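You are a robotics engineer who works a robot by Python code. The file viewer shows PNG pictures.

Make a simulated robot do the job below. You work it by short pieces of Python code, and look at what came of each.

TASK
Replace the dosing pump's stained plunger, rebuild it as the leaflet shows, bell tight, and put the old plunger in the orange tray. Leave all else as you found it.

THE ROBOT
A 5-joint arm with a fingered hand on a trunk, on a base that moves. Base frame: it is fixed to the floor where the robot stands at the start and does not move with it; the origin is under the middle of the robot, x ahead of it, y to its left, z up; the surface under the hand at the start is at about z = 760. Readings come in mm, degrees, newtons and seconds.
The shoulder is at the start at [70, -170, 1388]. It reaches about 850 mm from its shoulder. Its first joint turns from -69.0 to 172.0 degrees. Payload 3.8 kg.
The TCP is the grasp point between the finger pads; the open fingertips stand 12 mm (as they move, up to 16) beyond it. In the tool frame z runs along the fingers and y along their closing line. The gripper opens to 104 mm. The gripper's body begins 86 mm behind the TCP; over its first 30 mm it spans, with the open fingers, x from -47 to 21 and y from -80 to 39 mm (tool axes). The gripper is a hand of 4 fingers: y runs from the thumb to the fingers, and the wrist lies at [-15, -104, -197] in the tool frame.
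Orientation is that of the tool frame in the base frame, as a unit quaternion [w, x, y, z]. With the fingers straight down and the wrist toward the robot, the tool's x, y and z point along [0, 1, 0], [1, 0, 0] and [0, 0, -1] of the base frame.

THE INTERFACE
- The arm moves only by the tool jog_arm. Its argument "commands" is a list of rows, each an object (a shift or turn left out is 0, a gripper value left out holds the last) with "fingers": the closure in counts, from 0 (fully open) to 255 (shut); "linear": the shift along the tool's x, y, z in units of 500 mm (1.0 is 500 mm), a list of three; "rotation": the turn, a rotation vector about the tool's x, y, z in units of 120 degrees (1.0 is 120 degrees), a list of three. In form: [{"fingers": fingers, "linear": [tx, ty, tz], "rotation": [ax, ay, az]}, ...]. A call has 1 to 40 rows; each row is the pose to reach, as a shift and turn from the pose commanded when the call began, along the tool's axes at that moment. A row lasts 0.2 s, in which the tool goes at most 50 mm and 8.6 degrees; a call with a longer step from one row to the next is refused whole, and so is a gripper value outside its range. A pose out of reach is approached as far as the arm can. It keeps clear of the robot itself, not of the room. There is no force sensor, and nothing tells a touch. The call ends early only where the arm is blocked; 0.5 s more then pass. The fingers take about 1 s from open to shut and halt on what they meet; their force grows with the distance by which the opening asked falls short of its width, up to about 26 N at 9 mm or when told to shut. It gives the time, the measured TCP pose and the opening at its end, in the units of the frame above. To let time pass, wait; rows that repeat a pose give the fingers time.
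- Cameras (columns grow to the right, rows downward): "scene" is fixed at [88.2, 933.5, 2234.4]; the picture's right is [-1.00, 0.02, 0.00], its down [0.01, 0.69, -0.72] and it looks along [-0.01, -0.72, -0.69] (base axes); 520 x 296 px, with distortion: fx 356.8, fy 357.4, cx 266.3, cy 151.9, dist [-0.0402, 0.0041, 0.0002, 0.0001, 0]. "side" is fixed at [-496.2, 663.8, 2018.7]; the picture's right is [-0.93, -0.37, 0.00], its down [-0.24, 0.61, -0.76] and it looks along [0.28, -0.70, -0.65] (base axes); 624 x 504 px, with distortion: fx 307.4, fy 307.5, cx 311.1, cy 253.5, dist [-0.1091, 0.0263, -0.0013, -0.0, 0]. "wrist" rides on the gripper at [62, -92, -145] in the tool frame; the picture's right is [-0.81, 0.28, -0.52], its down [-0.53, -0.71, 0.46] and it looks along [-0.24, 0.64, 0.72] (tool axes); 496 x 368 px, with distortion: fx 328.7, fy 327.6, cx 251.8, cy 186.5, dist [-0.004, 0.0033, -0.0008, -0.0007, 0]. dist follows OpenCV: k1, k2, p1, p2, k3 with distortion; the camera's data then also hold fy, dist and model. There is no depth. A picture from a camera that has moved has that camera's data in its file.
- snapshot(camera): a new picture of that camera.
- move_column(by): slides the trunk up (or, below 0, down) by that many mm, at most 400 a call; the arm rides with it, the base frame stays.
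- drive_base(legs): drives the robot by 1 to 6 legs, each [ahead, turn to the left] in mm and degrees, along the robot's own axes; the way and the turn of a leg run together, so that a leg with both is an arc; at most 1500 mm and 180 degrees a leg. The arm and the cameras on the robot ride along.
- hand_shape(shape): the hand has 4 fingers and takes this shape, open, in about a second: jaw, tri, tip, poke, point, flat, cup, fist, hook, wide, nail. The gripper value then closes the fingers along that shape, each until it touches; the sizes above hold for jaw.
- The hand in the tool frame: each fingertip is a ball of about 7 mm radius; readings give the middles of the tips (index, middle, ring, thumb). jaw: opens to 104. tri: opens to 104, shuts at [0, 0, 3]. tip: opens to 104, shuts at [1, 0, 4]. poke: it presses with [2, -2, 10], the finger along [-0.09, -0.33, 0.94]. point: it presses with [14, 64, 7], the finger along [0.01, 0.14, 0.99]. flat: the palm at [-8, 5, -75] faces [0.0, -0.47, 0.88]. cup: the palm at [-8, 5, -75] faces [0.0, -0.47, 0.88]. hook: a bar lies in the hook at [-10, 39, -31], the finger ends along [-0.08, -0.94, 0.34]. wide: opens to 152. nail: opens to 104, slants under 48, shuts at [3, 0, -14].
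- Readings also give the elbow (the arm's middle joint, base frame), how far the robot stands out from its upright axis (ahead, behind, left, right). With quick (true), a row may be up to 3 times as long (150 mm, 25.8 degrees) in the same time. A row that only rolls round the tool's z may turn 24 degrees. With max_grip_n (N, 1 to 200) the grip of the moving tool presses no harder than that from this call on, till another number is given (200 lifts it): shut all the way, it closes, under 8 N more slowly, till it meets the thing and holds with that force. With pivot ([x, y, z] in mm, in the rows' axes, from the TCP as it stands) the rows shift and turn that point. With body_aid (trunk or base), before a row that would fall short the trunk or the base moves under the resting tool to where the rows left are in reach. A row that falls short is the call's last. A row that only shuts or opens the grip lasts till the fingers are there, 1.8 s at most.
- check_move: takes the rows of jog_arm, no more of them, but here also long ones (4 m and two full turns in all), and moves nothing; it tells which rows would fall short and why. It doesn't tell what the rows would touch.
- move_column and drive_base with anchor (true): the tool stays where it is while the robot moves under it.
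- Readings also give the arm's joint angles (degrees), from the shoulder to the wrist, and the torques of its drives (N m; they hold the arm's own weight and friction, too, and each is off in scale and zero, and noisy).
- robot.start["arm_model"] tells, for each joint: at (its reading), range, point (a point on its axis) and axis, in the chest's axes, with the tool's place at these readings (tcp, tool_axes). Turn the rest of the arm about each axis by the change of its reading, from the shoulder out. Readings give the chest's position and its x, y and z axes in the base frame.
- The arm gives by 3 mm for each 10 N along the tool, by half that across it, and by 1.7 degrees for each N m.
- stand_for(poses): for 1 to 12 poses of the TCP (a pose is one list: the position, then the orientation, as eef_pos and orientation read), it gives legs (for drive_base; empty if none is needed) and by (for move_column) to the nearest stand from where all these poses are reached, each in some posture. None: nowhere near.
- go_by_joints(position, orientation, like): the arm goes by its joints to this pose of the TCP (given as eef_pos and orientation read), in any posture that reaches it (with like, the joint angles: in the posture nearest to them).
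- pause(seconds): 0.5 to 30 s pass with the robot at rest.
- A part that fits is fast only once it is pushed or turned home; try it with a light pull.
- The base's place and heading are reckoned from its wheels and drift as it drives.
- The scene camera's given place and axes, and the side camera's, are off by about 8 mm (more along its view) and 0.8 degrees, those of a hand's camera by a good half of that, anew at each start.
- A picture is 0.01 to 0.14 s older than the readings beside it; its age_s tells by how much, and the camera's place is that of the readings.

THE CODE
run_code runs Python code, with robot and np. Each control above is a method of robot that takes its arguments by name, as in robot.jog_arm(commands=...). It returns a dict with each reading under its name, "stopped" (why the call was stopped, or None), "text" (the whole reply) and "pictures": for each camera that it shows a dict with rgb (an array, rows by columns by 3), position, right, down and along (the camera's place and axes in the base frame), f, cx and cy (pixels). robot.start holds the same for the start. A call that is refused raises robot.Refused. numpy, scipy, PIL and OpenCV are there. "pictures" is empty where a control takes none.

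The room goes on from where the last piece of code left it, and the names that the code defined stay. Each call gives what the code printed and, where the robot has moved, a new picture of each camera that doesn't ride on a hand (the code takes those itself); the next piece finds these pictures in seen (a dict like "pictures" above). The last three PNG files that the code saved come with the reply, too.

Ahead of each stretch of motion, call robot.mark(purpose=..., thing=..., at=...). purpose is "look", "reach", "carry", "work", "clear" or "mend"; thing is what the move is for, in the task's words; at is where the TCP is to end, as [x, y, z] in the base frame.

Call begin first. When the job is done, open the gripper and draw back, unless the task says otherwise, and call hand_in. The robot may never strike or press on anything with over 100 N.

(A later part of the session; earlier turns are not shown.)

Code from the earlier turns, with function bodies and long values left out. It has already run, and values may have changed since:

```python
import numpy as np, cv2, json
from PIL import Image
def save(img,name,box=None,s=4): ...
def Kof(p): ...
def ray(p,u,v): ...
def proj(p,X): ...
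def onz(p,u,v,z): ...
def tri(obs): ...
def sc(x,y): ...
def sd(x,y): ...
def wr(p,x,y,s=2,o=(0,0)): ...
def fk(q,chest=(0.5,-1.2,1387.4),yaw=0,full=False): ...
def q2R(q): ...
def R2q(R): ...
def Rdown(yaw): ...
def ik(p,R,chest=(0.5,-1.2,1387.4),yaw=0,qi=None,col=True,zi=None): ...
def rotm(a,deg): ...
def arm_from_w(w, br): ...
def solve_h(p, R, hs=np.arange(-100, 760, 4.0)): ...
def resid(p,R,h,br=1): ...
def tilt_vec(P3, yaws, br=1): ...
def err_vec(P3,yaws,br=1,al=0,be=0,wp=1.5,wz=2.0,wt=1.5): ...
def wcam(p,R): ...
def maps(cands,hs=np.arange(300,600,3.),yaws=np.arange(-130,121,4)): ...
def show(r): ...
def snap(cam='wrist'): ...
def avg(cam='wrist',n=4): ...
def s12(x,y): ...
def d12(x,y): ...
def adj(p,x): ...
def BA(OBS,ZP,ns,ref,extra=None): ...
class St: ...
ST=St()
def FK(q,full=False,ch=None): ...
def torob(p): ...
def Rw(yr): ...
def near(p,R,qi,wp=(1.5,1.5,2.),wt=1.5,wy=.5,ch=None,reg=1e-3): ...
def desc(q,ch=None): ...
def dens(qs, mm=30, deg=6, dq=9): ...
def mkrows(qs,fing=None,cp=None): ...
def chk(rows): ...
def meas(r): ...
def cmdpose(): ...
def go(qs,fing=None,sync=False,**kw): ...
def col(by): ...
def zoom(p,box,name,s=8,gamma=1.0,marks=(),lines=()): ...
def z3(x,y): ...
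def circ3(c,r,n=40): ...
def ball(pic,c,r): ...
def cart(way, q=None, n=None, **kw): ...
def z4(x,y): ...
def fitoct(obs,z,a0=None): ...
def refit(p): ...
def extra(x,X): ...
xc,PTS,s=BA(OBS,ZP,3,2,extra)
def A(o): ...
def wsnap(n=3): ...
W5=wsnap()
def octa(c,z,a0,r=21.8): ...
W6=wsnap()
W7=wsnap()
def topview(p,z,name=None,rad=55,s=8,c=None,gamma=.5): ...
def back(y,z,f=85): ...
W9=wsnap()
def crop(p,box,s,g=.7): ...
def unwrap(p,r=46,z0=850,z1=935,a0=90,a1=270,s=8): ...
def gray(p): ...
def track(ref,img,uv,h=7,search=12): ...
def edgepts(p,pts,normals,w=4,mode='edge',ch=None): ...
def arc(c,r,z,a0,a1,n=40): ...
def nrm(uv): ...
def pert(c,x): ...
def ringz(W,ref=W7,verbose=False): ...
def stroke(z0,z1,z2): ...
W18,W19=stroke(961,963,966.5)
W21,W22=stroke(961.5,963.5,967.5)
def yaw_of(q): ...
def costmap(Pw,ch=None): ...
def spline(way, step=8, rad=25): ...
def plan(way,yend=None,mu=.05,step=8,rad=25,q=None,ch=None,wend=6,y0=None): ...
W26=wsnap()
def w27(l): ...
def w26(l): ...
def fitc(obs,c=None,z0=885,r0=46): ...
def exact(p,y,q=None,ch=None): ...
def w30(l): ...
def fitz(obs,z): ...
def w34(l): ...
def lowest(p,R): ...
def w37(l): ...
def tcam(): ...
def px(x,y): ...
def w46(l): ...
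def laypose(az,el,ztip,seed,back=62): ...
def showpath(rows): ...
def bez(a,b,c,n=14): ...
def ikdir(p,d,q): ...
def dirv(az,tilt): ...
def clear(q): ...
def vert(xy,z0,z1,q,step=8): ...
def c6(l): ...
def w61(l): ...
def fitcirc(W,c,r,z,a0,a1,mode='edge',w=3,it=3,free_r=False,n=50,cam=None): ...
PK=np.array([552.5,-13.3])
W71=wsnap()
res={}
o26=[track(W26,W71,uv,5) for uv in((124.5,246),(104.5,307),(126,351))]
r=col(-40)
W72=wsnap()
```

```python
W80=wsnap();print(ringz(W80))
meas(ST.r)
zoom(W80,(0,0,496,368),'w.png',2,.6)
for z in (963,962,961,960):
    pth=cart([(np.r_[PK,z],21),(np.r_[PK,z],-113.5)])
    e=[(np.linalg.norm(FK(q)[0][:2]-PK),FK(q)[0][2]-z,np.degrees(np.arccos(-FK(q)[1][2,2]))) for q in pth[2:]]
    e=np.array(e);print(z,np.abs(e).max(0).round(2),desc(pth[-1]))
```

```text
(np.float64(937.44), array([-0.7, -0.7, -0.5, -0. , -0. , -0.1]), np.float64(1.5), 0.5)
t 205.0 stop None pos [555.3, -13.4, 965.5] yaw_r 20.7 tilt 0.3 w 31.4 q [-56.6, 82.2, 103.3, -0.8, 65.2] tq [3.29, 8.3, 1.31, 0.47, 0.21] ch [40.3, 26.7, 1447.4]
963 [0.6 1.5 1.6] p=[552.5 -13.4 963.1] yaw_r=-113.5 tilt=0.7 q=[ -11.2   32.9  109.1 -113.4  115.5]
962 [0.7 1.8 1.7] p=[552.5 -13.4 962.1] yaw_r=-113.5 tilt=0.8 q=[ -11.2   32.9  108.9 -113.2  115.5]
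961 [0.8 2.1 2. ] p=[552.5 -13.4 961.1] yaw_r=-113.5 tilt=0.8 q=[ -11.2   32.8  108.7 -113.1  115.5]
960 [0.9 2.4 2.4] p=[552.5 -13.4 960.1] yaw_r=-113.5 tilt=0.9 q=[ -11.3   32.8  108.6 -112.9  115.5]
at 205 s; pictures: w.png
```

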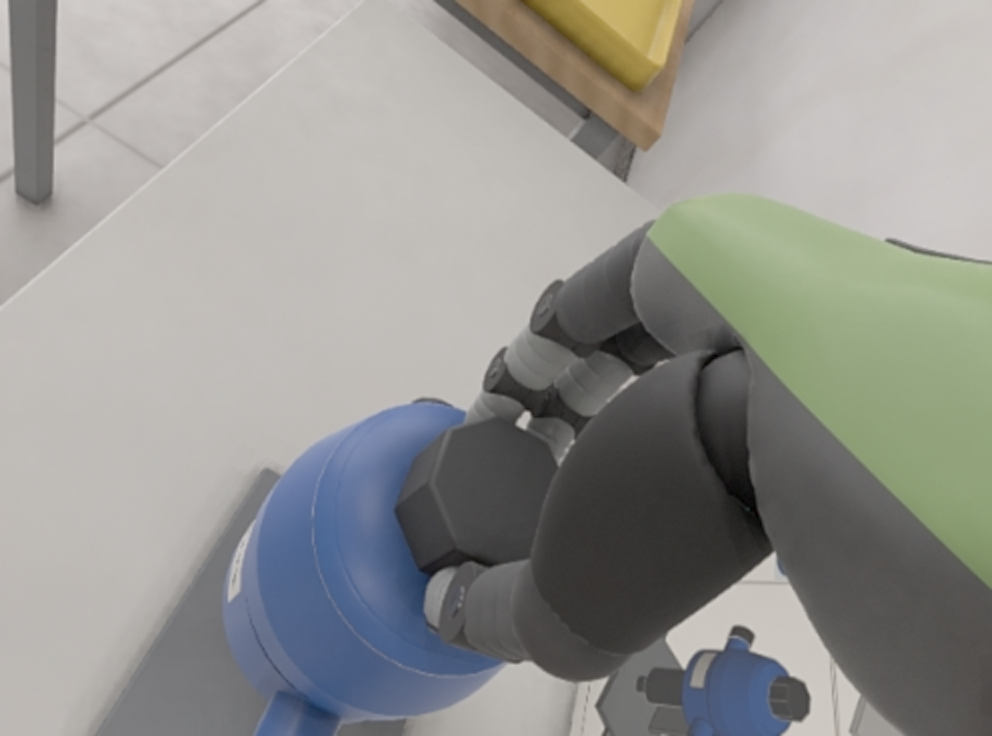

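```python
robot.mark(purpose="work",thing="bell: screw it on",at=[552.5,-13.3,962])
pth=cart([(np.r_[PK,963],19),(np.r_[PK,962.3],-113.5)])
r=go(dens(pth,deg=7),255)
W81=wsnap()
zoom(W81,(0,0,496,368),'w.png',2,.6)
```

```text
want p=[552.5 -13.4 962.4] yaw_r=-113.5 tilt=0.7 q=[ -11.2   32.9  109.  -113.3  115.5]
t 209.4 stop None pos [552.3, -14.9, 962.5] yaw_r -113.3 tilt 0.7 w 29.9 q [-11.5, 33.0, 109.2, -113.2, 115.4] tq [5.24, 7.89, 3.73, 0.26, 0.28] ch [39.2, 26.5, 1448.8]
at 209 s; pictures: scene, side, w.png
```

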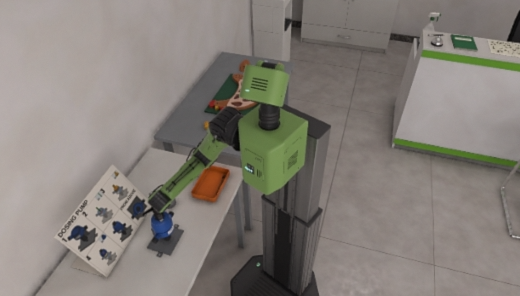

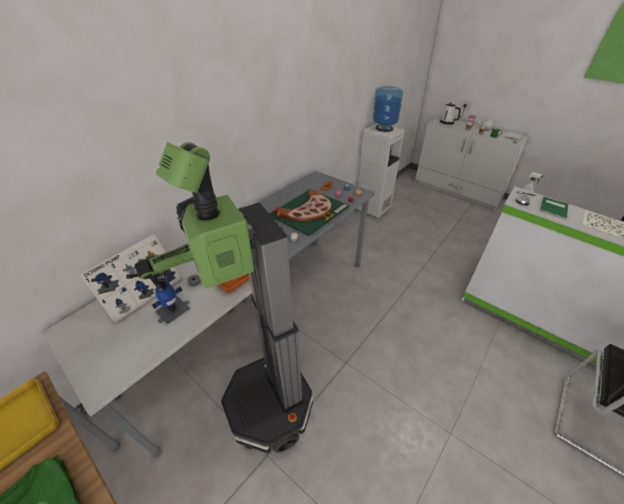

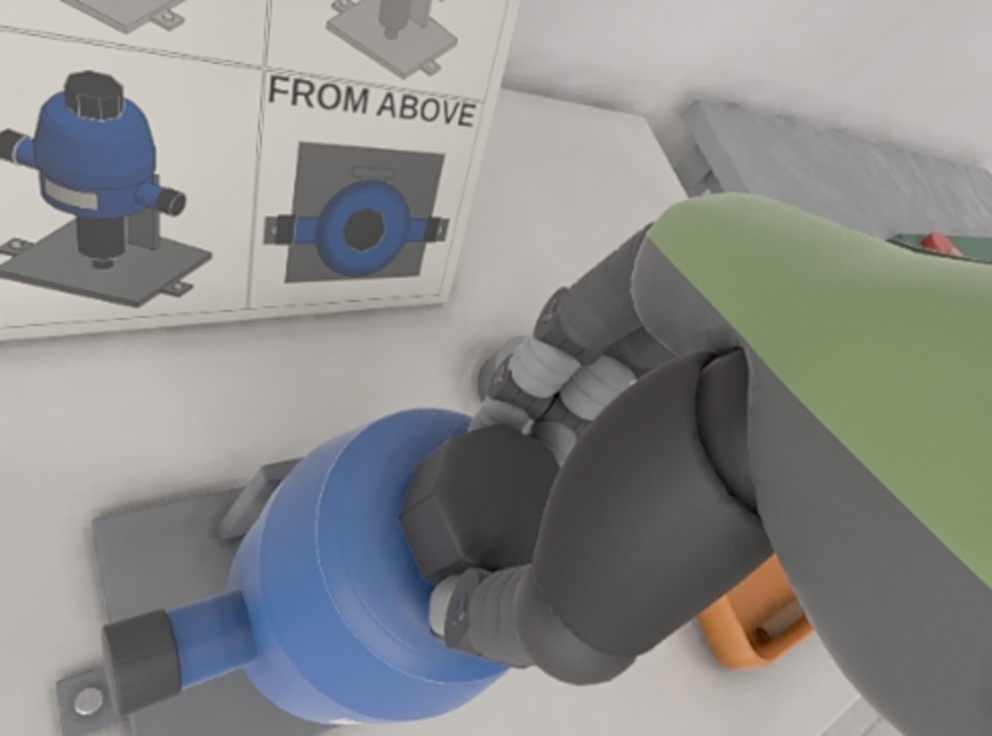

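```python
robot.mark(purpose="work",thing="bell: regrip the knob for the next stroke",at=[552.5,-13.3,962])
qs,fs=back(21,962.5)
r=go(qs,fs)
W82=wsnap();print(ringz(W82))
zoom(W82,(0,0,496,368),'w.png',2,.6)
```

```text
want p=[552.2 -13.9 964.1] yaw_r=20.9 tilt=1.5 q=[-55.7  79.7 103.1  -0.8  62.3]
t 216.3 stop None pos [552.5, -13.6, 963.5] yaw_r 21.2 tilt 1.9 w 35.0 q [-55.5, 79.4, 103.1, -0.7, 61.8] tq [1.58, 6.9, 1.36, 0.51, 0.17] ch [40.3, 26.0, 1447.9]
(np.float64(936.03), array([-0.1,  0.1,  0.8,  0. , -0.1, -0. ]), np.float64(0.9), 0.12)
at 216 s; pictures: scene, side, w.png
```

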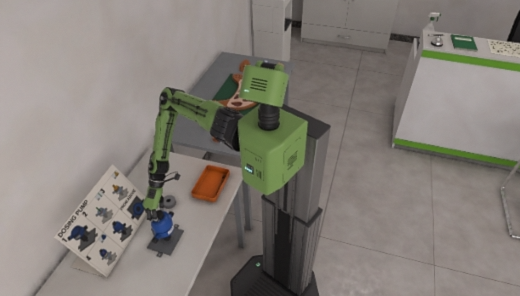

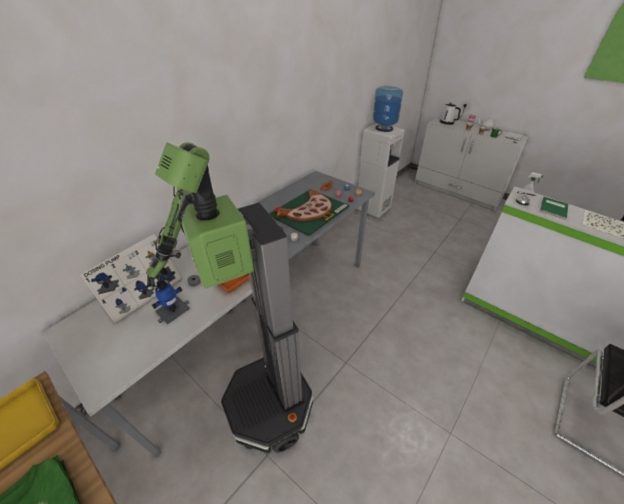

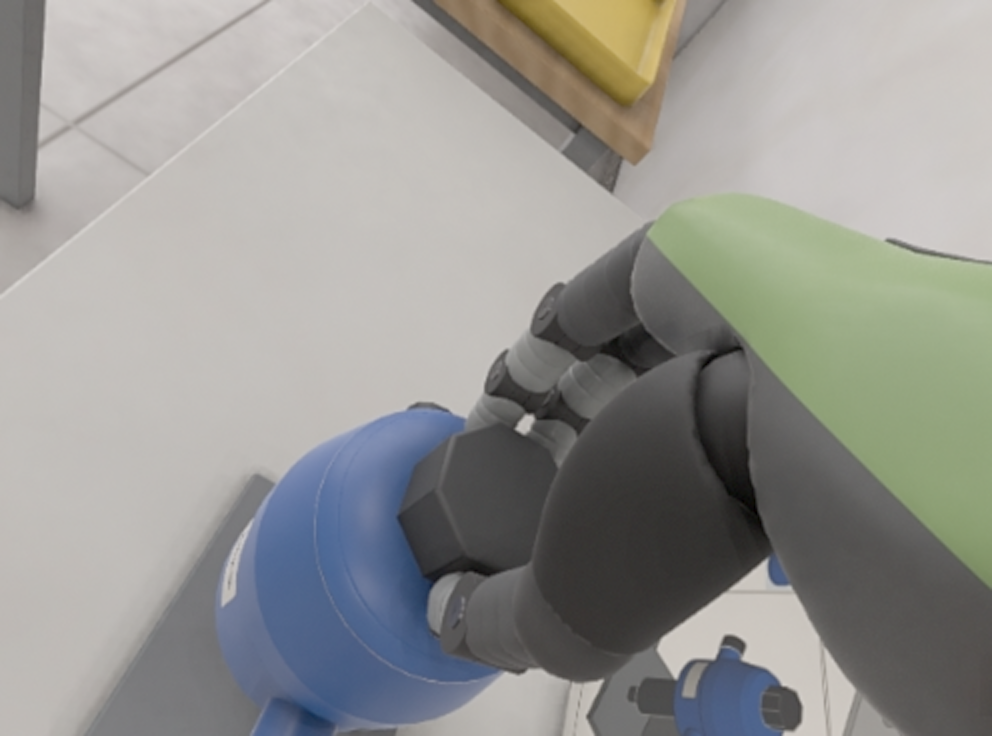

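```python
robot.mark(purpose="work",thing="bell: screw it on",at=[552.5,-13.3,961])
r=col(-2)
pth=cart([(np.r_[PK,961.3],12),(np.r_[PK,960.5],-113.5)])
r=go(dens(pth,deg=7.5),255)
qs,fs=back(21,961)
r=go(qs,fs)
W83=wsnap();print(ringz(W83))
zoom(W83,(0,0,496,368),'w.png',2,.6)
```

```text
want p=[552.2 -13.9 962.1] yaw_r=20.9 tilt=1.5 q=[-55.7  79.7 103.1  -0.8  62.3]
t 217.1 stop None pos [553.3, -11.8, 963.3] yaw_r 21.2 tilt 1.9 w 33.2 q [-55.5, 79.8, 103.2, -0.8, 62.2] tq [0.46, 6.75, 1.44, 0.37, 0.14] ch [38.7, 27.4, 1446.0]
want p=[552.5 -13.4 960.6] yaw_r=-113.5 tilt=0.7 q=[ -11.2   32.9  109.  -113.3  115.5]
t 221.2 stop None pos [551.6, -13.9, 963.0] yaw_r -113.1 tilt 0.6 w 30.5 q [-11.5, 33.1, 109.4, -113.5, 115.1] tq [5.47, 7.77, 3.33, 0.36, 0.33] ch [38.3, 27.9, 1446.0]
want p=[552.2 -13.8 962.5] yaw_r=21.0 tilt=1.3 q=[-55.8  80.  103.1  -0.8  62.6]
t 228.3 stop None pos [552.6, -13.1, 961.4] yaw_r 20.9 tilt 1.4 w 32.4 q [-55.8, 80.1, 103.3, -0.8, 62.7] tq [3.23, 7.92, 1.1, 0.35, 0.14] ch [39.7, 26.5, 1444.4]
(np.float64(935.01), array([-1. , -1. ,  0.5, -0. , -0. , -0.1]), np.float64(2.5), 0.12)
at 228 s; pictures: scene, side, w.png
```

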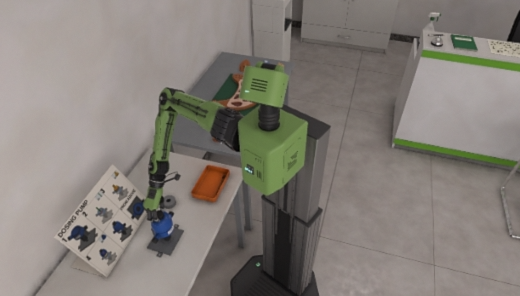

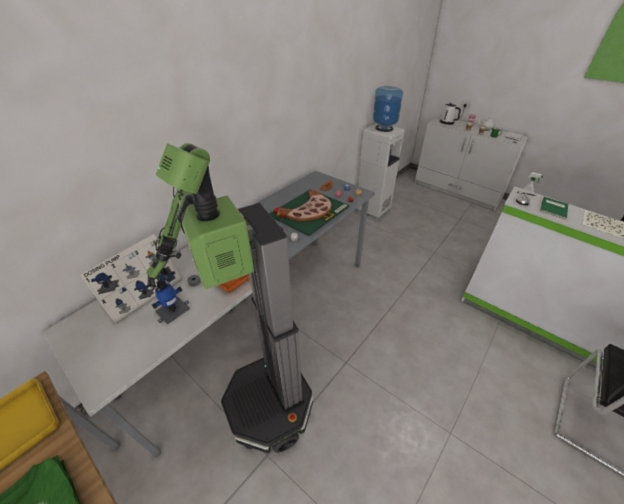

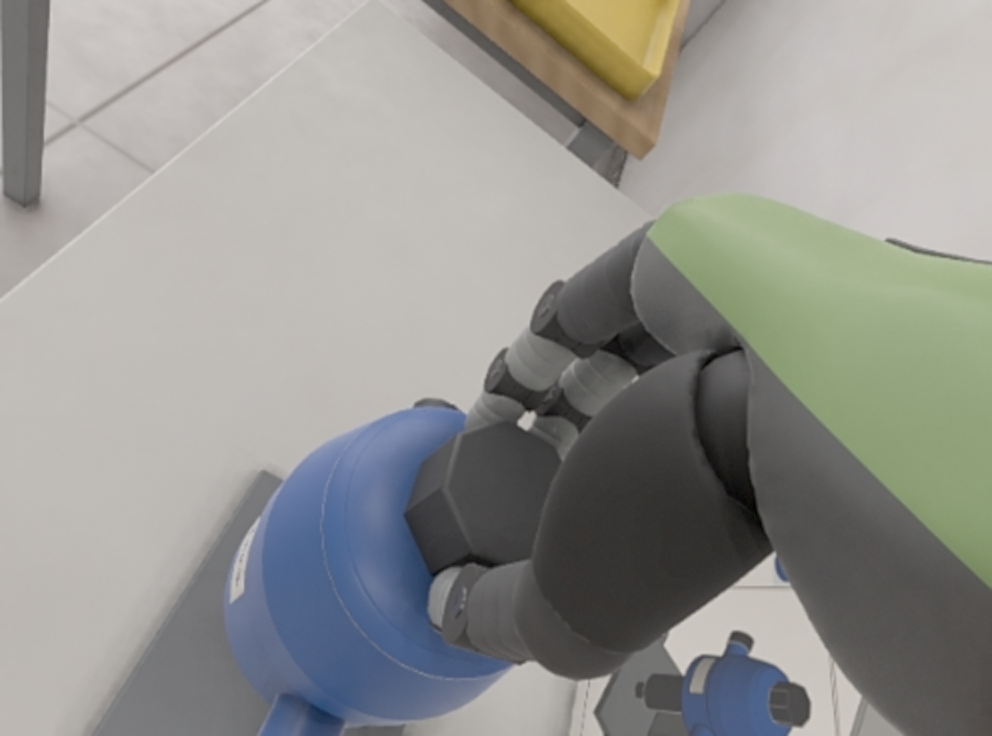

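```python
def tstroke(z0,z1,y1=-113.5,deg=7.5):
    pth=cart([(np.r_[PK,z0],12),(np.r_[PK,z1],y1)])
    return go(dens(pth,deg=deg),255)
robot.mark(purpose="work",thing="bell: screw it on",at=[552.5,-13.3,958])
WW=[]
for k,z in enumerate((960.8,959.3,958.3)):
    if k==1: col(-3)
    r=tstroke(z,z-.7)
    qs,fs=back(21,z-1.2)
    r=go(qs,fs)
    W=wsnap();WW.append(W);rz=ringz(W);print('RING',rz)
    if rz[0]<931.2: break
zoom(W,(0,0,496,368),'w.png',2,.6)
```

```text
want p=[552.5 -13.4 960.2] yaw_r=-113.5 tilt=0.8 q=[ -11.2   32.9  108.9 -113.3  115.5]
t 232.4 stop None pos [550.9, -15.3, 960.8] yaw_r -113.5 tilt 0.8 w 29.9 q [-11.4, 32.9, 109.1, -113.5, 115.5] tq [4.67, 7.4, 4.13, 0.23, 0.21] ch [39.1, 26.5, 1445.8]
want p=[552.2 -14.  961.5] yaw_r=20.9 tilt=1.8 q=[-55.5  79.2 103.1  -0.8  61.8]
t 239.7 stop None pos [552.8, -12.7, 961.1] yaw_r 20.9 tilt 1.9 w 34.8 q [-55.4, 79.2, 103.1, -0.8, 61.7] tq [2.43, 7.27, 1.46, 0.52, 0.09] ch [39.8, 28.2, 1445.2]
RING (np.float64(934.43), array([-0.5, -0.4,  0.7,  0. , -0. , -0. ]), np.float64(1.4), 0.12)
want p=[552.2 -14.  958.5] yaw_r=20.9 tilt=1.8 q=[-55.5  79.2 103.1  -0.8  61.8]
t 240.5 stop None pos [553.0, -12.0, 960.7] yaw_r 21.0 tilt 1.9 w 33.3 q [-55.4, 79.7, 103.2, -0.8, 62.2] tq [0.22, 6.67, 1.01, 0.19, 0.09] ch [38.4, 26.9, 1443.9]
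want p=[552.5 -13.4 958.7] yaw_r=-113.5 tilt=0.7 q=[ -11.2   33.   109.2 -113.5  115.5]
t 244.8 stop None pos [551.9, -13.7, 959.7] yaw_r -113.3 tilt 0.5 w 31.5 q [-11.5, 33.2, 109.6, -113.8, 115.4] tq [5.44, 7.05, 3.86, 0.19, 0.23] ch [39.7, 27.1, 1441.7]
want p=[552.3 -13.8 959.5] yaw_r=21.0 tilt=1.3 q=[-55.8  80.1 103.2  -0.8  62.7]
t 252.1 stop None pos [552.5, -13.9, 960.7] yaw_r 20.8 tilt 1.1 w 32.0 q [-55.8, 80.3, 103.1, -0.7, 63.1] tq [2.37, 7.04, 0.95, 0.34, 0.15] ch [40.2, 27.2, 1441.6]
RING (np.float64(933.08), array([-0.6, -0.1, -0. ,  0. ,  0. , -0. ]), np.float64(1.8), 0.12)
want p=[552.5 -13.4 957.7] yaw_r=-113.5 tilt=0.7 q=[ -11.2   32.9  109.  -113.4  115.5]
t 256.2 stop None pos [552.8, -14.8, 959.6] yaw_r -113.5 tilt 0.6 w 29.9 q [-11.2, 33.0, 109.1, -113.8, 115.3] tq [5.88, 7.26, 4.16, 0.49, 0.3] ch [39.9, 26.6, 1441.6]
want p=[552.2 -13.9 958.9] yaw_r=20.9 tilt=1.7 q=[-55.6  79.5 103.1  -0.8  62.1]
t 263.3 stop None pos [553.6, -14.2, 958.6] yaw_r 20.8 tilt 1.9 w 32.5 q [-55.4, 79.3, 103.1, -1.1, 62.0] tq [1.95, 8.02, 1.48, 0.46, 0.19] ch [40.5, 27.5, 1443.6]
RING (np.float64(931.99), array([-0.7,  0.1,  1. , -0. ,  0.1, -0.1]), np.float64(1.2), 0.12)
at 263 s; pictures: scene, side, w.png
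```

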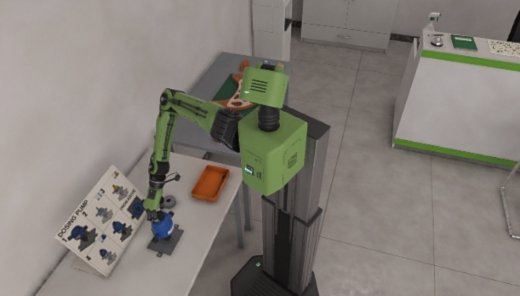

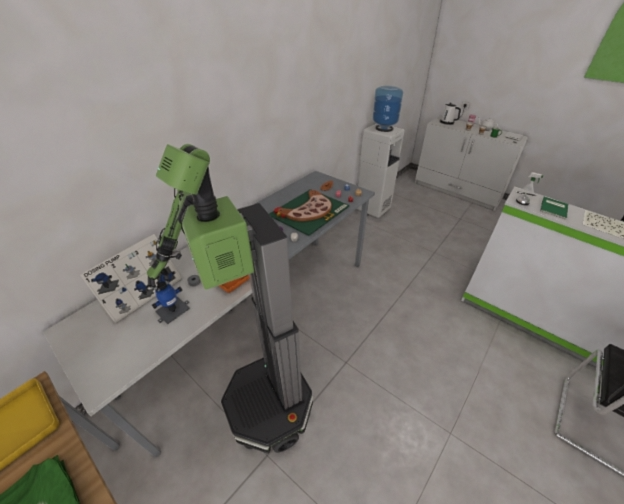

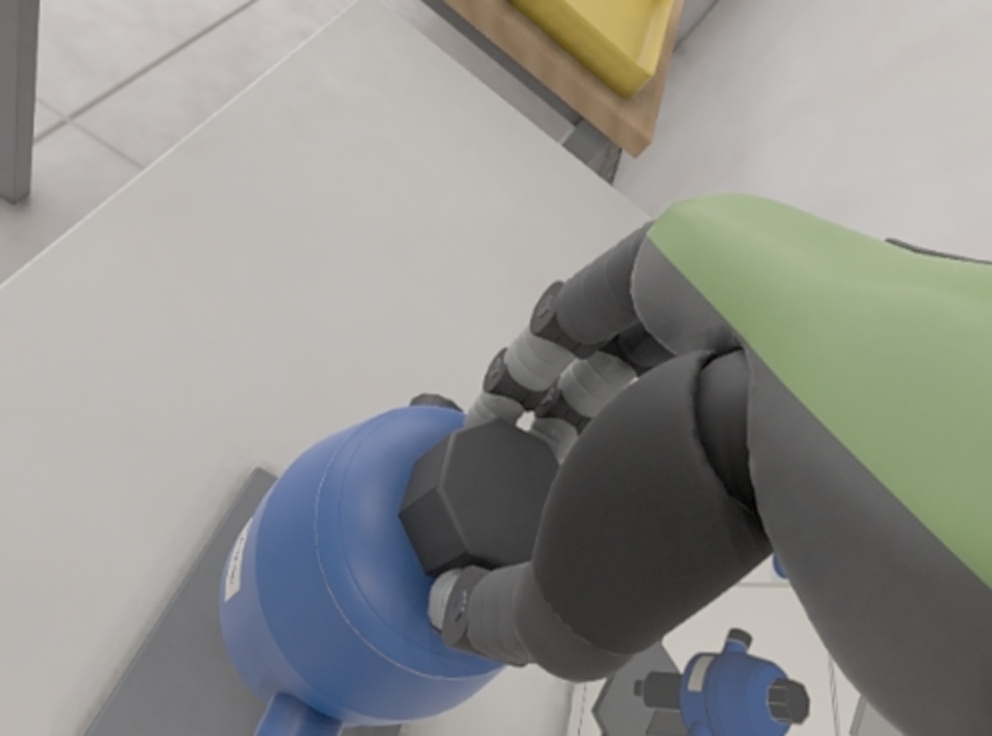

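```python
robot.mark(purpose="work",thing="bell: screw it on",at=[552.5,-13.3,956])
col(-3)
r=tstroke(956.8,956.2)
Wa=wsnap()
qs,fs=back(21,955.8)
r=go(qs,fs)
W=wsnap();WW.append(W);rz=ringz(W);print('RING',rz)
Image.fromarray(np.hstack([topview(Wa,964,rad=30),topview(W,964,rad=30)])).save('t.png')
zoom(W,(0,0,496,368),'w.png',2,.6)
```

```text
want p=[552.2 -13.9 955.9] yaw_r=20.9 tilt=1.7 q=[-55.6  79.5 103.1  -0.8  62.1]
t 263.9 stop None pos [552.1, -13.4, 958.1] yaw_r 20.7 tilt 1.9 w 31.9 q [-55.4, 79.6, 103.2, -1.1, 62.2] tq [0.67, 6.08, 1.2, 0.41, 0.05] ch [38.8, 26.0, 1442.3]
want p=[552.5 -13.4 956.3] yaw_r=-113.5 tilt=0.6 q=[ -11.2   33.   109.3 -113.7  115.5]
t 268.3 stop None pos [550.7, -15.0, 958.6] yaw_r -113.4 tilt 0.6 w 29.2 q [-11.5, 33.2, 109.8, -114.1, 115.4] tq [6.16, 6.68, 4.3, 0.74, 0.25] ch [40.0, 26.6, 1439.1]
want p=[552.3 -13.7 957. ] yaw_r=21.0 tilt=1.1 q=[-56.   80.4 103.2  -0.8  63.1]
t 275.1 stop None pos [552.5, -12.3, 956.2] yaw_r 20.8 tilt 1.0 w 36.4 q [-55.9, 80.3, 103.1, -0.6, 63.1] tq [2.58, 8.54, 1.01, 0.32, 0.14] ch [40.2, 27.5, 1439.8]
RING (np.float64(930.84), array([-0.1, -0.5,  1.1, -0. , -0. , -0.1]), np.float64(2.2), 0.12)
at 275 s; pictures: scene, side, t.png, w.png
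```

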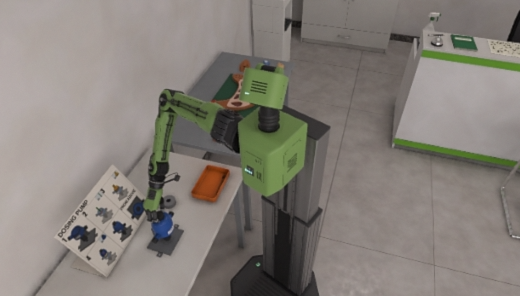

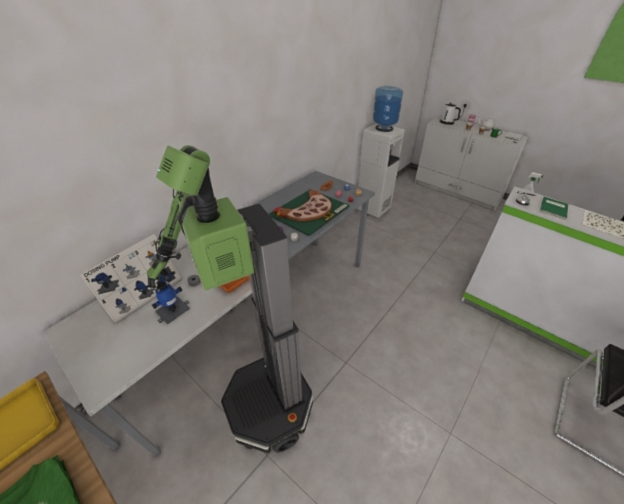

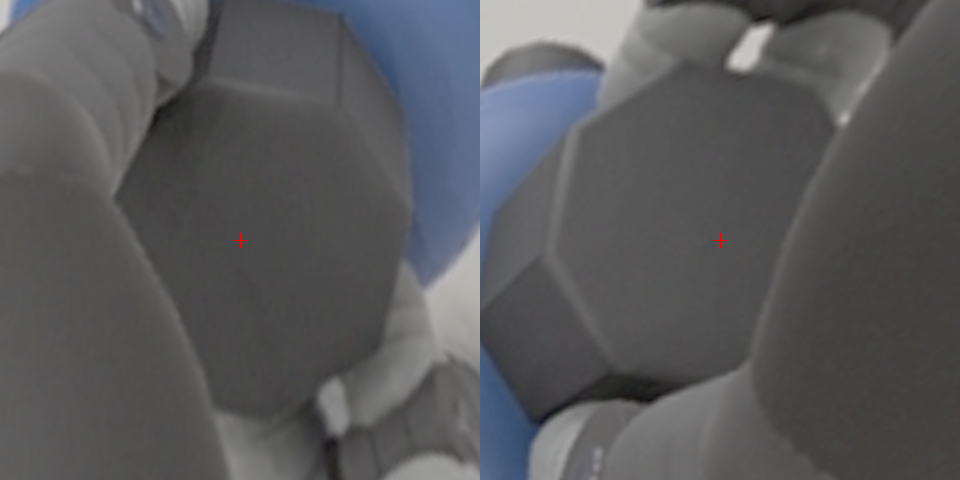

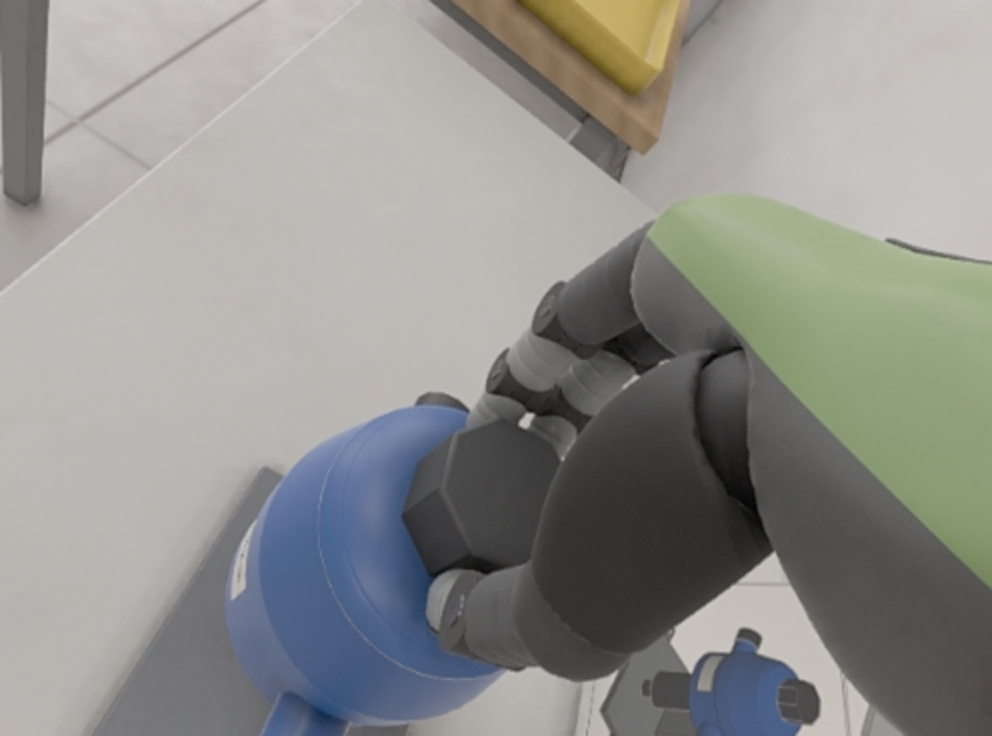

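```python
robot.mark(purpose="work",thing="bell: tighten it",at=[552.5,-13.3,955])
r=tstroke(955.6,955.2,y1=-69)
Wb=wsnap()
Image.fromarray(np.hstack([topview(Wb,963.3,rad=30),topview(W5,963,rad=30)])).save('t.png')
zoom(Wb,(0,0,496,368),'w.png',2,.6)
```

```text
want p=[552.5 -13.3 955.2] yaw_r=-69.0 tilt=0.1 q=[-28.3  43.  118.5 -83.8  92.3]
t 278.3 stop None pos [552.3, -13.3, 955.3] yaw_r -68.5 tilt 0.0 w 31.2 q [-28.6, 43.2, 118.7, -83.5, 92.1] tq [2.54, 7.31, 3.51, 0.39, 0.41] ch [38.1, 25.9, 1440.3]
at 278 s; pictures: scene, side, t.png, w.png
```

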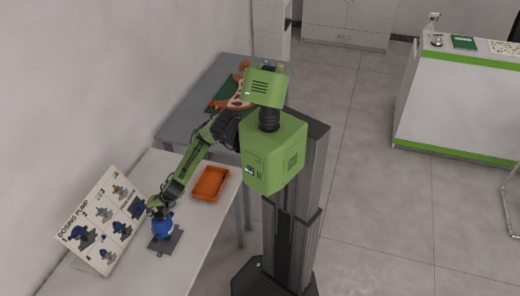

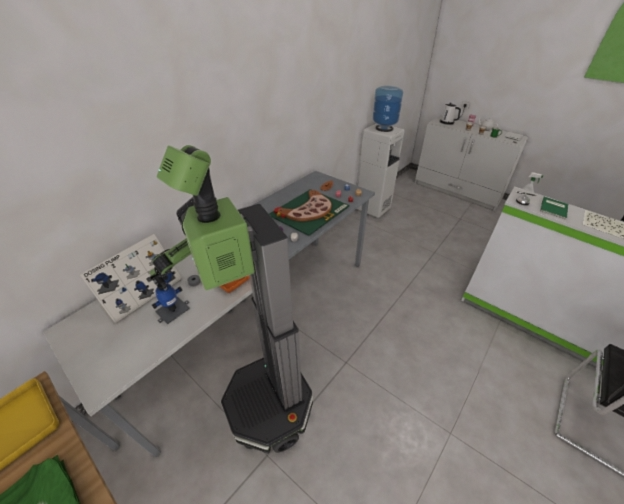

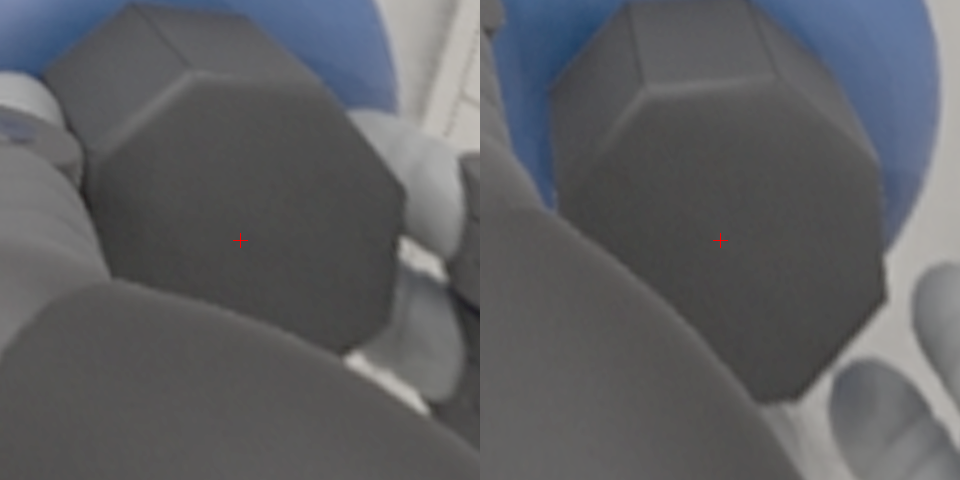

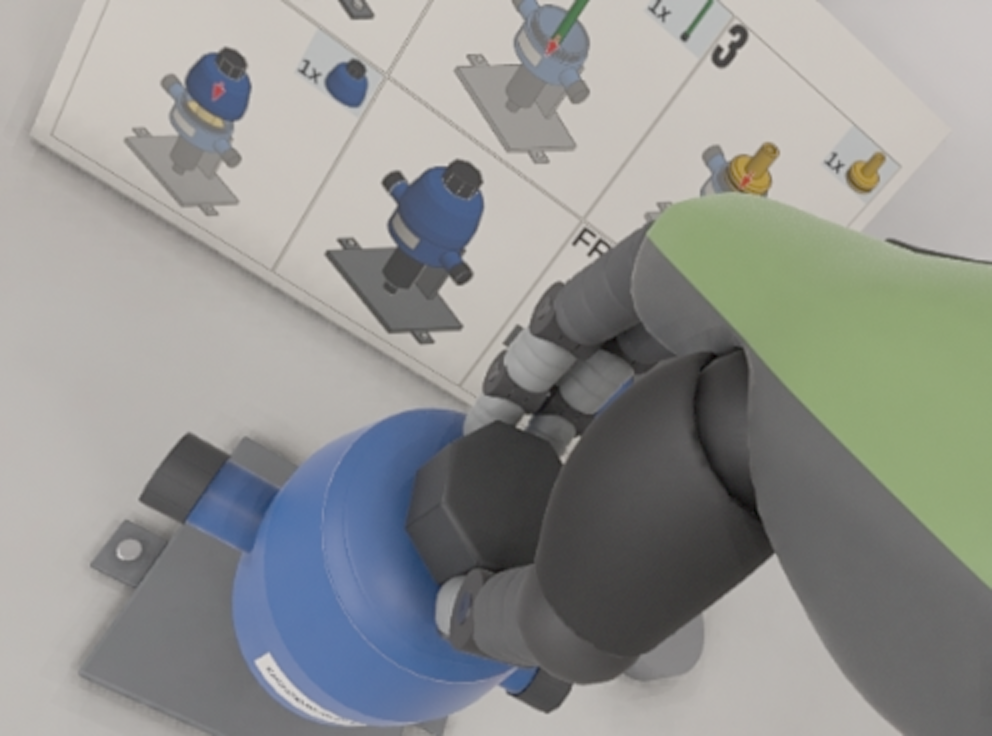

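```python
pth=cart([(np.r_[PK,955],-113.5)])
r=go(dens(pth,deg=4),255)
Wc=wsnap()
Image.fromarray(np.hstack([topview(Wc,963,rad=30),topview(W5,963,rad=30)])).save('t.png')
zoom(Wc,(0,0,496,368),'w.png',2,.6)
```

```text
want p=[552.5 -13.4 955.1] yaw_r=-113.5 tilt=0.7 q=[ -11.2   32.9  109.1 -113.4  115.5]
t 281.1 stop None pos [548.1, -18.4, 956.2] yaw_r -112.7 tilt 0.8 w 26.9 q [-12.0, 33.1, 109.6, -113.4, 114.8] tq [10.51, 10.41, 4.42, 1.69, 1.06] ch [35.6, 24.6, 1439.9]
at 281 s; pictures: scene, side, t.png, w.png
```

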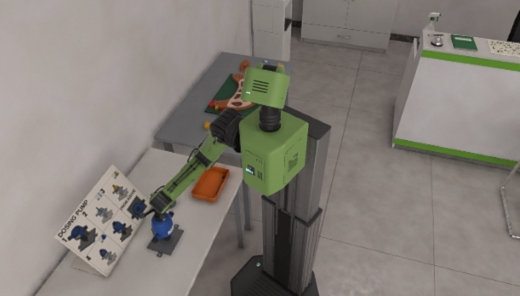

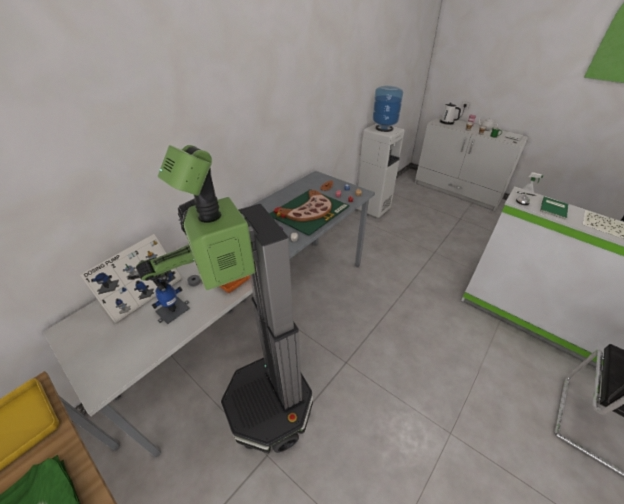

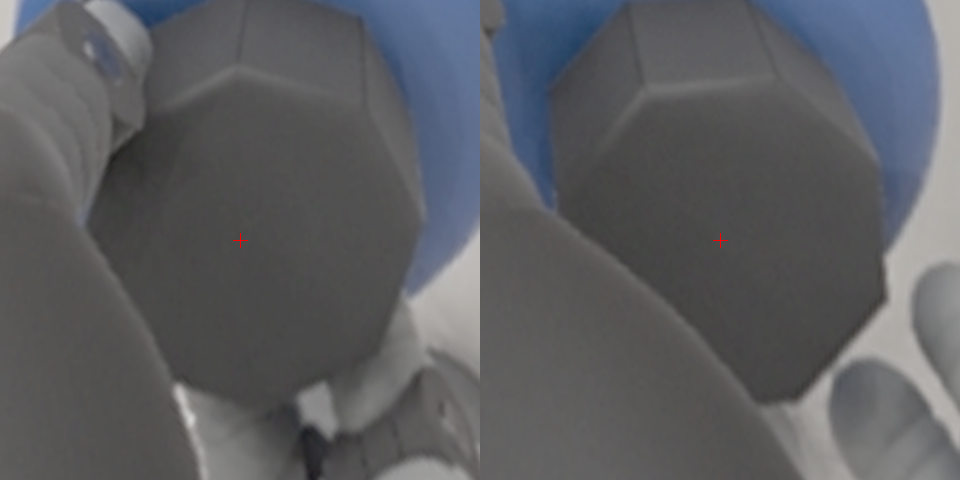

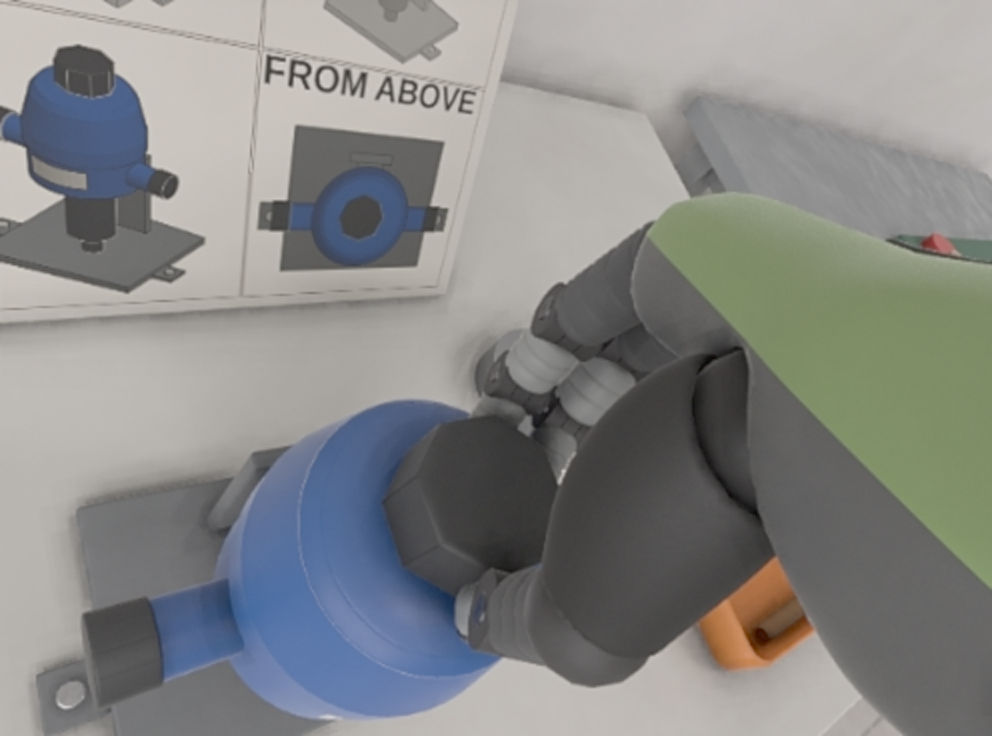

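```python
def knobang(W,z=963,rad=30,s=8,show=None):
    im=topview(W,z,rad=rad,s=s,gamma=.5).astype(np.float32)
    # redo w/o marker
    u,v=np.meshgrid(np.arange(-rad,rad,1/s),np.arange(rad,-rad,-1/s))
    X=np.c_[PK[0]+u.ravel(),PK[1]+v.ravel(),np.full(u.size,z)]
    m=proj(adj(W,xc),X).reshape(u.shape+(2,)).astype(np.float32)
    g=cv2.remap(W['rgb'].astype(np.float32),m[...,0],m[...,1],cv2.INTER_CUBIC).clip(1,255)
    L=np.log(g).mean(2);L=cv2.GaussianBlur(L,(0,0),2.5)
    gx=cv2.Sobel(L,cv2.CV_32F,1,0);gy=-cv2.Sobel(L,cv2.CV_32F,0,1)
    from scipy.ndimage import map_coordinates as mc
    from scipy.optimize import minimize
    def pts(x):
        a=np.radians(x[2]+45*np.arange(9));C=np.c_[x[0]+x[3]*np.cos(a),x[1]+x[3]*np.sin(a)]
        t=np.linspace(.1,.9,14)[:,None]
        P=np.vstack([C[i]+(C[i+1]-C[i])*t for i in range(8)]);an=np.repeat(a[:8]+np.pi/8,14)
        return P,an,C
    def sc(x):
        P,an,_=pts(x);rc=[(rad-P[:,1])*s,(P[:,0]+rad)*s]
        d=mc(gx,rc,order=1)*np.cos(an)+mc(gy,rc,order=1)*np.sin(an)
        return -np.sqrt(np.minimum(np.abs(d),.5)).mean()
    best=[]
    for a in np.arange(0,45,3):
        for cx in (-3,-1.5,0,1.5,3):
            for cy in (-3,-1.5,0,1.5,3):
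                for R in (20.5,21.3): best.append((sc([cx,cy,a,R]),[cx,cy,a,R]))
    best.sort(key=lambda b:b[0])
    o=min([minimize(sc,b[1],method='Nelder-Mead',options=dict(initial_simplex=np.array(b[1])+np.r_[np.zeros((1,4)),np.diag([.7,.7,2,.4])])) for b in best[:4]],key=lambda o:o.fun)
    _,_,C=pts(o.x);im=im.astype(np.uint8).copy()
    for c in C: cv2.circle(im,(int((c[0]+rad)*s),int((rad-c[1])*s)),3,(0,255,0),-1)
    return o.x.round(1),round(o.fun,3),im
ims=[]
for n,W_ in (('W5',W5),('Wb',Wb),('Wc',Wc)):
    x,f,im=knobang(W_);print(n,x,f);ims.append(im)
Image.fromarray(np.hstack(ims)).save('t.png')
```

```text
W5 [ 1.5 -0.6 25.1 21.1] -0.42
Wb [ 1.2  0.2 18.6 20.7] -0.437
Wc [ 1.6 -0.2  4.8 21.5] -0.497
at 281 s; pictures: t.png
```

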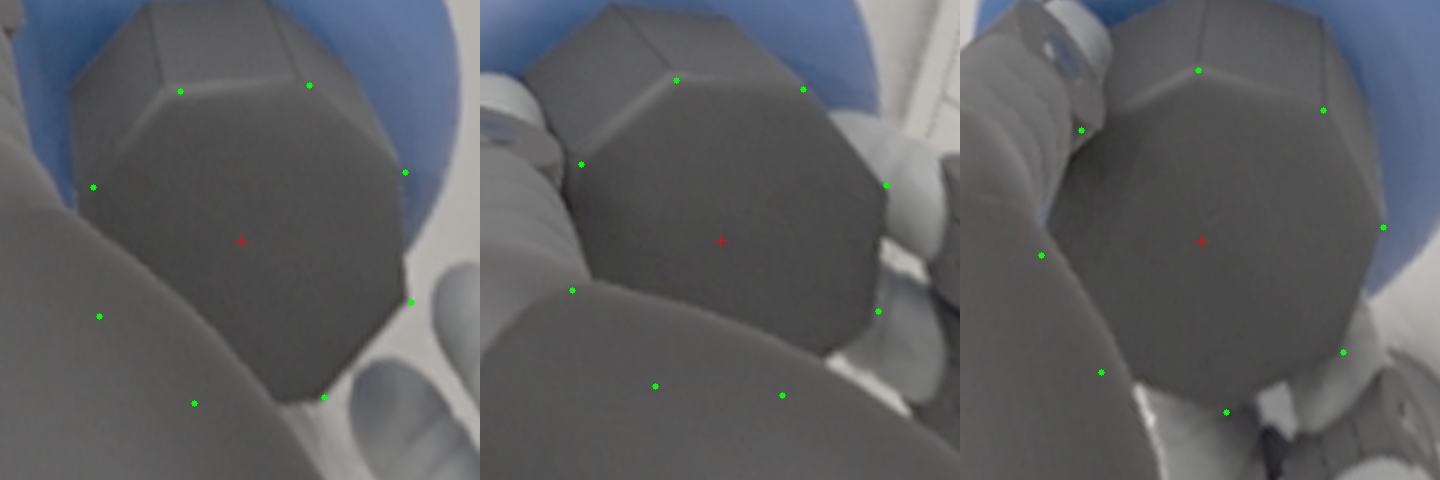

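```python
robot.mark(purpose="work",thing="bell: last firm turn to make it tight",at=[552.5,-13.3,954.5])
qs,fs=back(-64,954.5)
r=go(qs,fs)
Wd=wsnap()
r=go(dens(cart([(np.r_[PK,954.3],-98)]),deg=4),255)
We=wsnap()
ims=[]
for n,W_ in (('Wd',Wd),('We',We)):
    x,f,im=knobang(W_);print(n,x,f);ims.append(im)
Image.fromarray(np.hstack(ims)).save('t.png')
zoom(We,(0,0,496,368),'w.png',2,.6)
```

```text
want p=[552.5 -13.3 954.5] yaw_r=-64.0 tilt=0.3 q=[-30.4  44.6 118.8 -79.7  90.4]
t 285.8 stop None pos [555.3, -13.1, 956.1] yaw_r -63.9 tilt 0.5 w 37.3 q [-30.1, 44.7, 118.9, -80.0, 90.1] tq [-0.22, 6.65, 4.01, 0.09, 0.13] ch [40.6, 27.1, 1440.4]
want p=[552.6 -13.4 954.5] yaw_r=-98.0 tilt=1.4 q=[ -16.9   35.7  113.4 -104.2  106.3]
t 288.3 stop None pos [556.2, -14.8, 956.6] yaw_r -95.8 tilt 1.3 w 24.7 q [-18.0, 36.6, 114.2, -102.5, 105.7] tq [-0.05, 7.07, 3.09, -1.77, 0.64] ch [40.4, 28.4, 1439.7]
Wd [ 1.9  0.1  3.4 21.1] -0.414
We [ 1.  -1.6  6.  20.7] -0.438
at 288 s; pictures: scene, side, t.png, w.png
```

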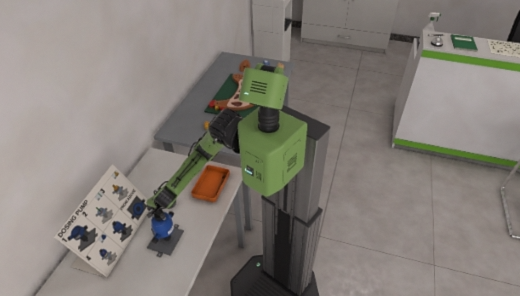

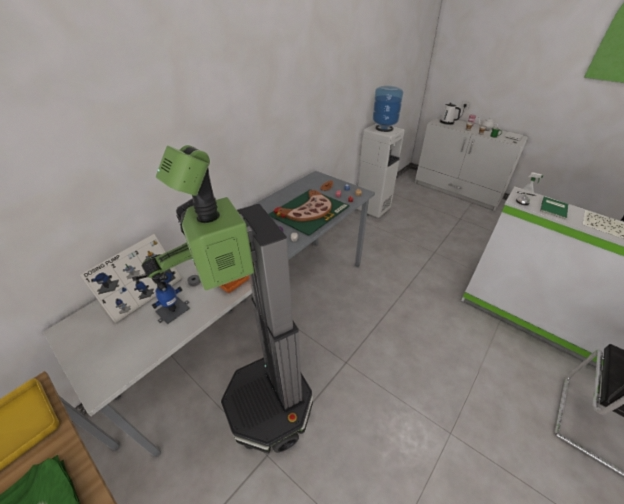

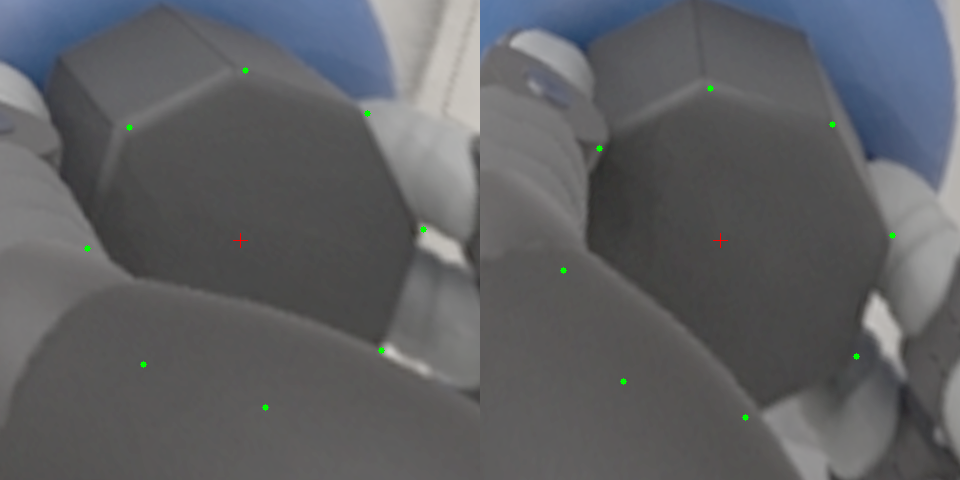

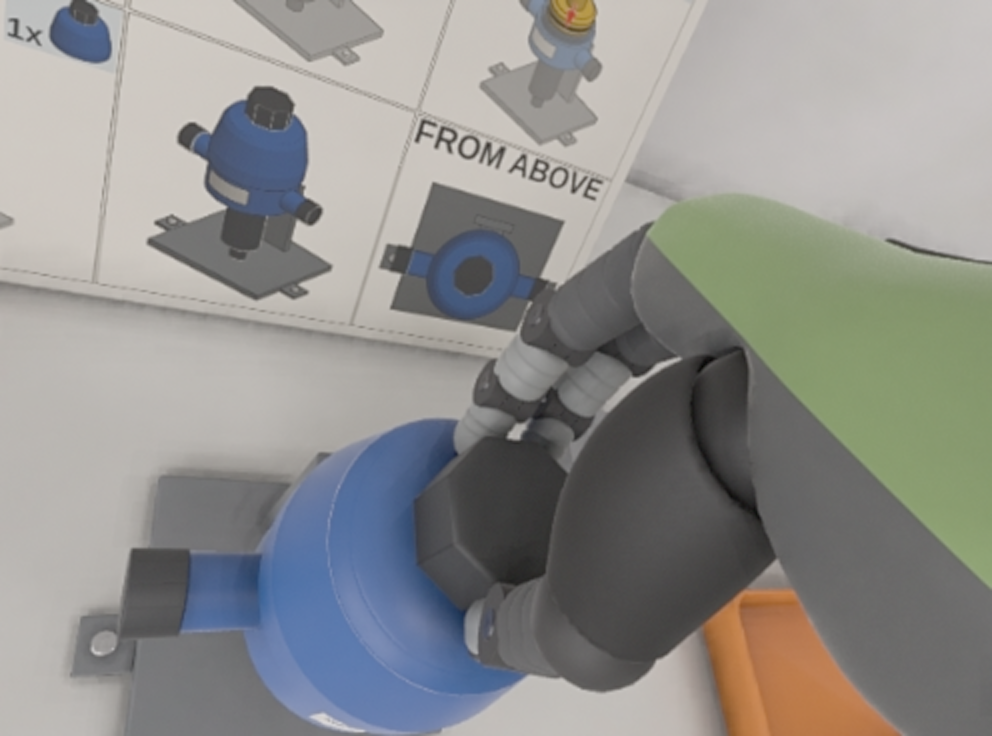

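```python
robot.mark(purpose="clear",thing="bell: let go of the knob",at=[552.5,-13.3,954.5])
r=go([ST.q],40)
Wf=wsnap(5)
for n,W_ in (('W5',W5),('W6',W6),('Wf',Wf)):
    c=adj(W_,xc);print(n,W_['rd']['eef_pos'],np.round(W_['position'],1))
x,f,im=knobang(Wf);print(x,f)
a=[np.array(Image.fromarray((255*(W_['rgb']/255.)**.6).astype(np.uint8)).resize((744,552),Image.BICUBIC)) for W_ in (W5,W6,Wf)]
Image.fromarray(np.hstack([a[0],a[2]])).save('w.png')
Image.fromarray(a[1]).save('w6.png')
```

```text
want p=[552.6 -13.4 954.5] yaw_r=-98.0 tilt=1.4 q=[ -16.9   35.7  113.4 -104.2  106.3]
t 289.8 stop None pos [552.8, -12.1, 953.7] yaw_r -97.9 tilt 1.6 w 89.1 q [-17.0, 35.7, 113.4, -104.0, 106.4] tq [3.73, 7.38, 3.99, -0.09, 0.05] ch [39.2, 26.6, 1440.1]
W5 [548.9, -12.9, 955.5] [ 523.7   90.6 1102.5]
W6 [554.9, -15.0, 955.7] [ 528.5   90.  1102.3]
Wf [552.8, -12.1, 953.7] [ 539.9   93.4 1100.9]
[ 1.1 -0.5  4.2 21.1] -0.424
at 290 s; pictures: scene, side, w.png, w6.png
```

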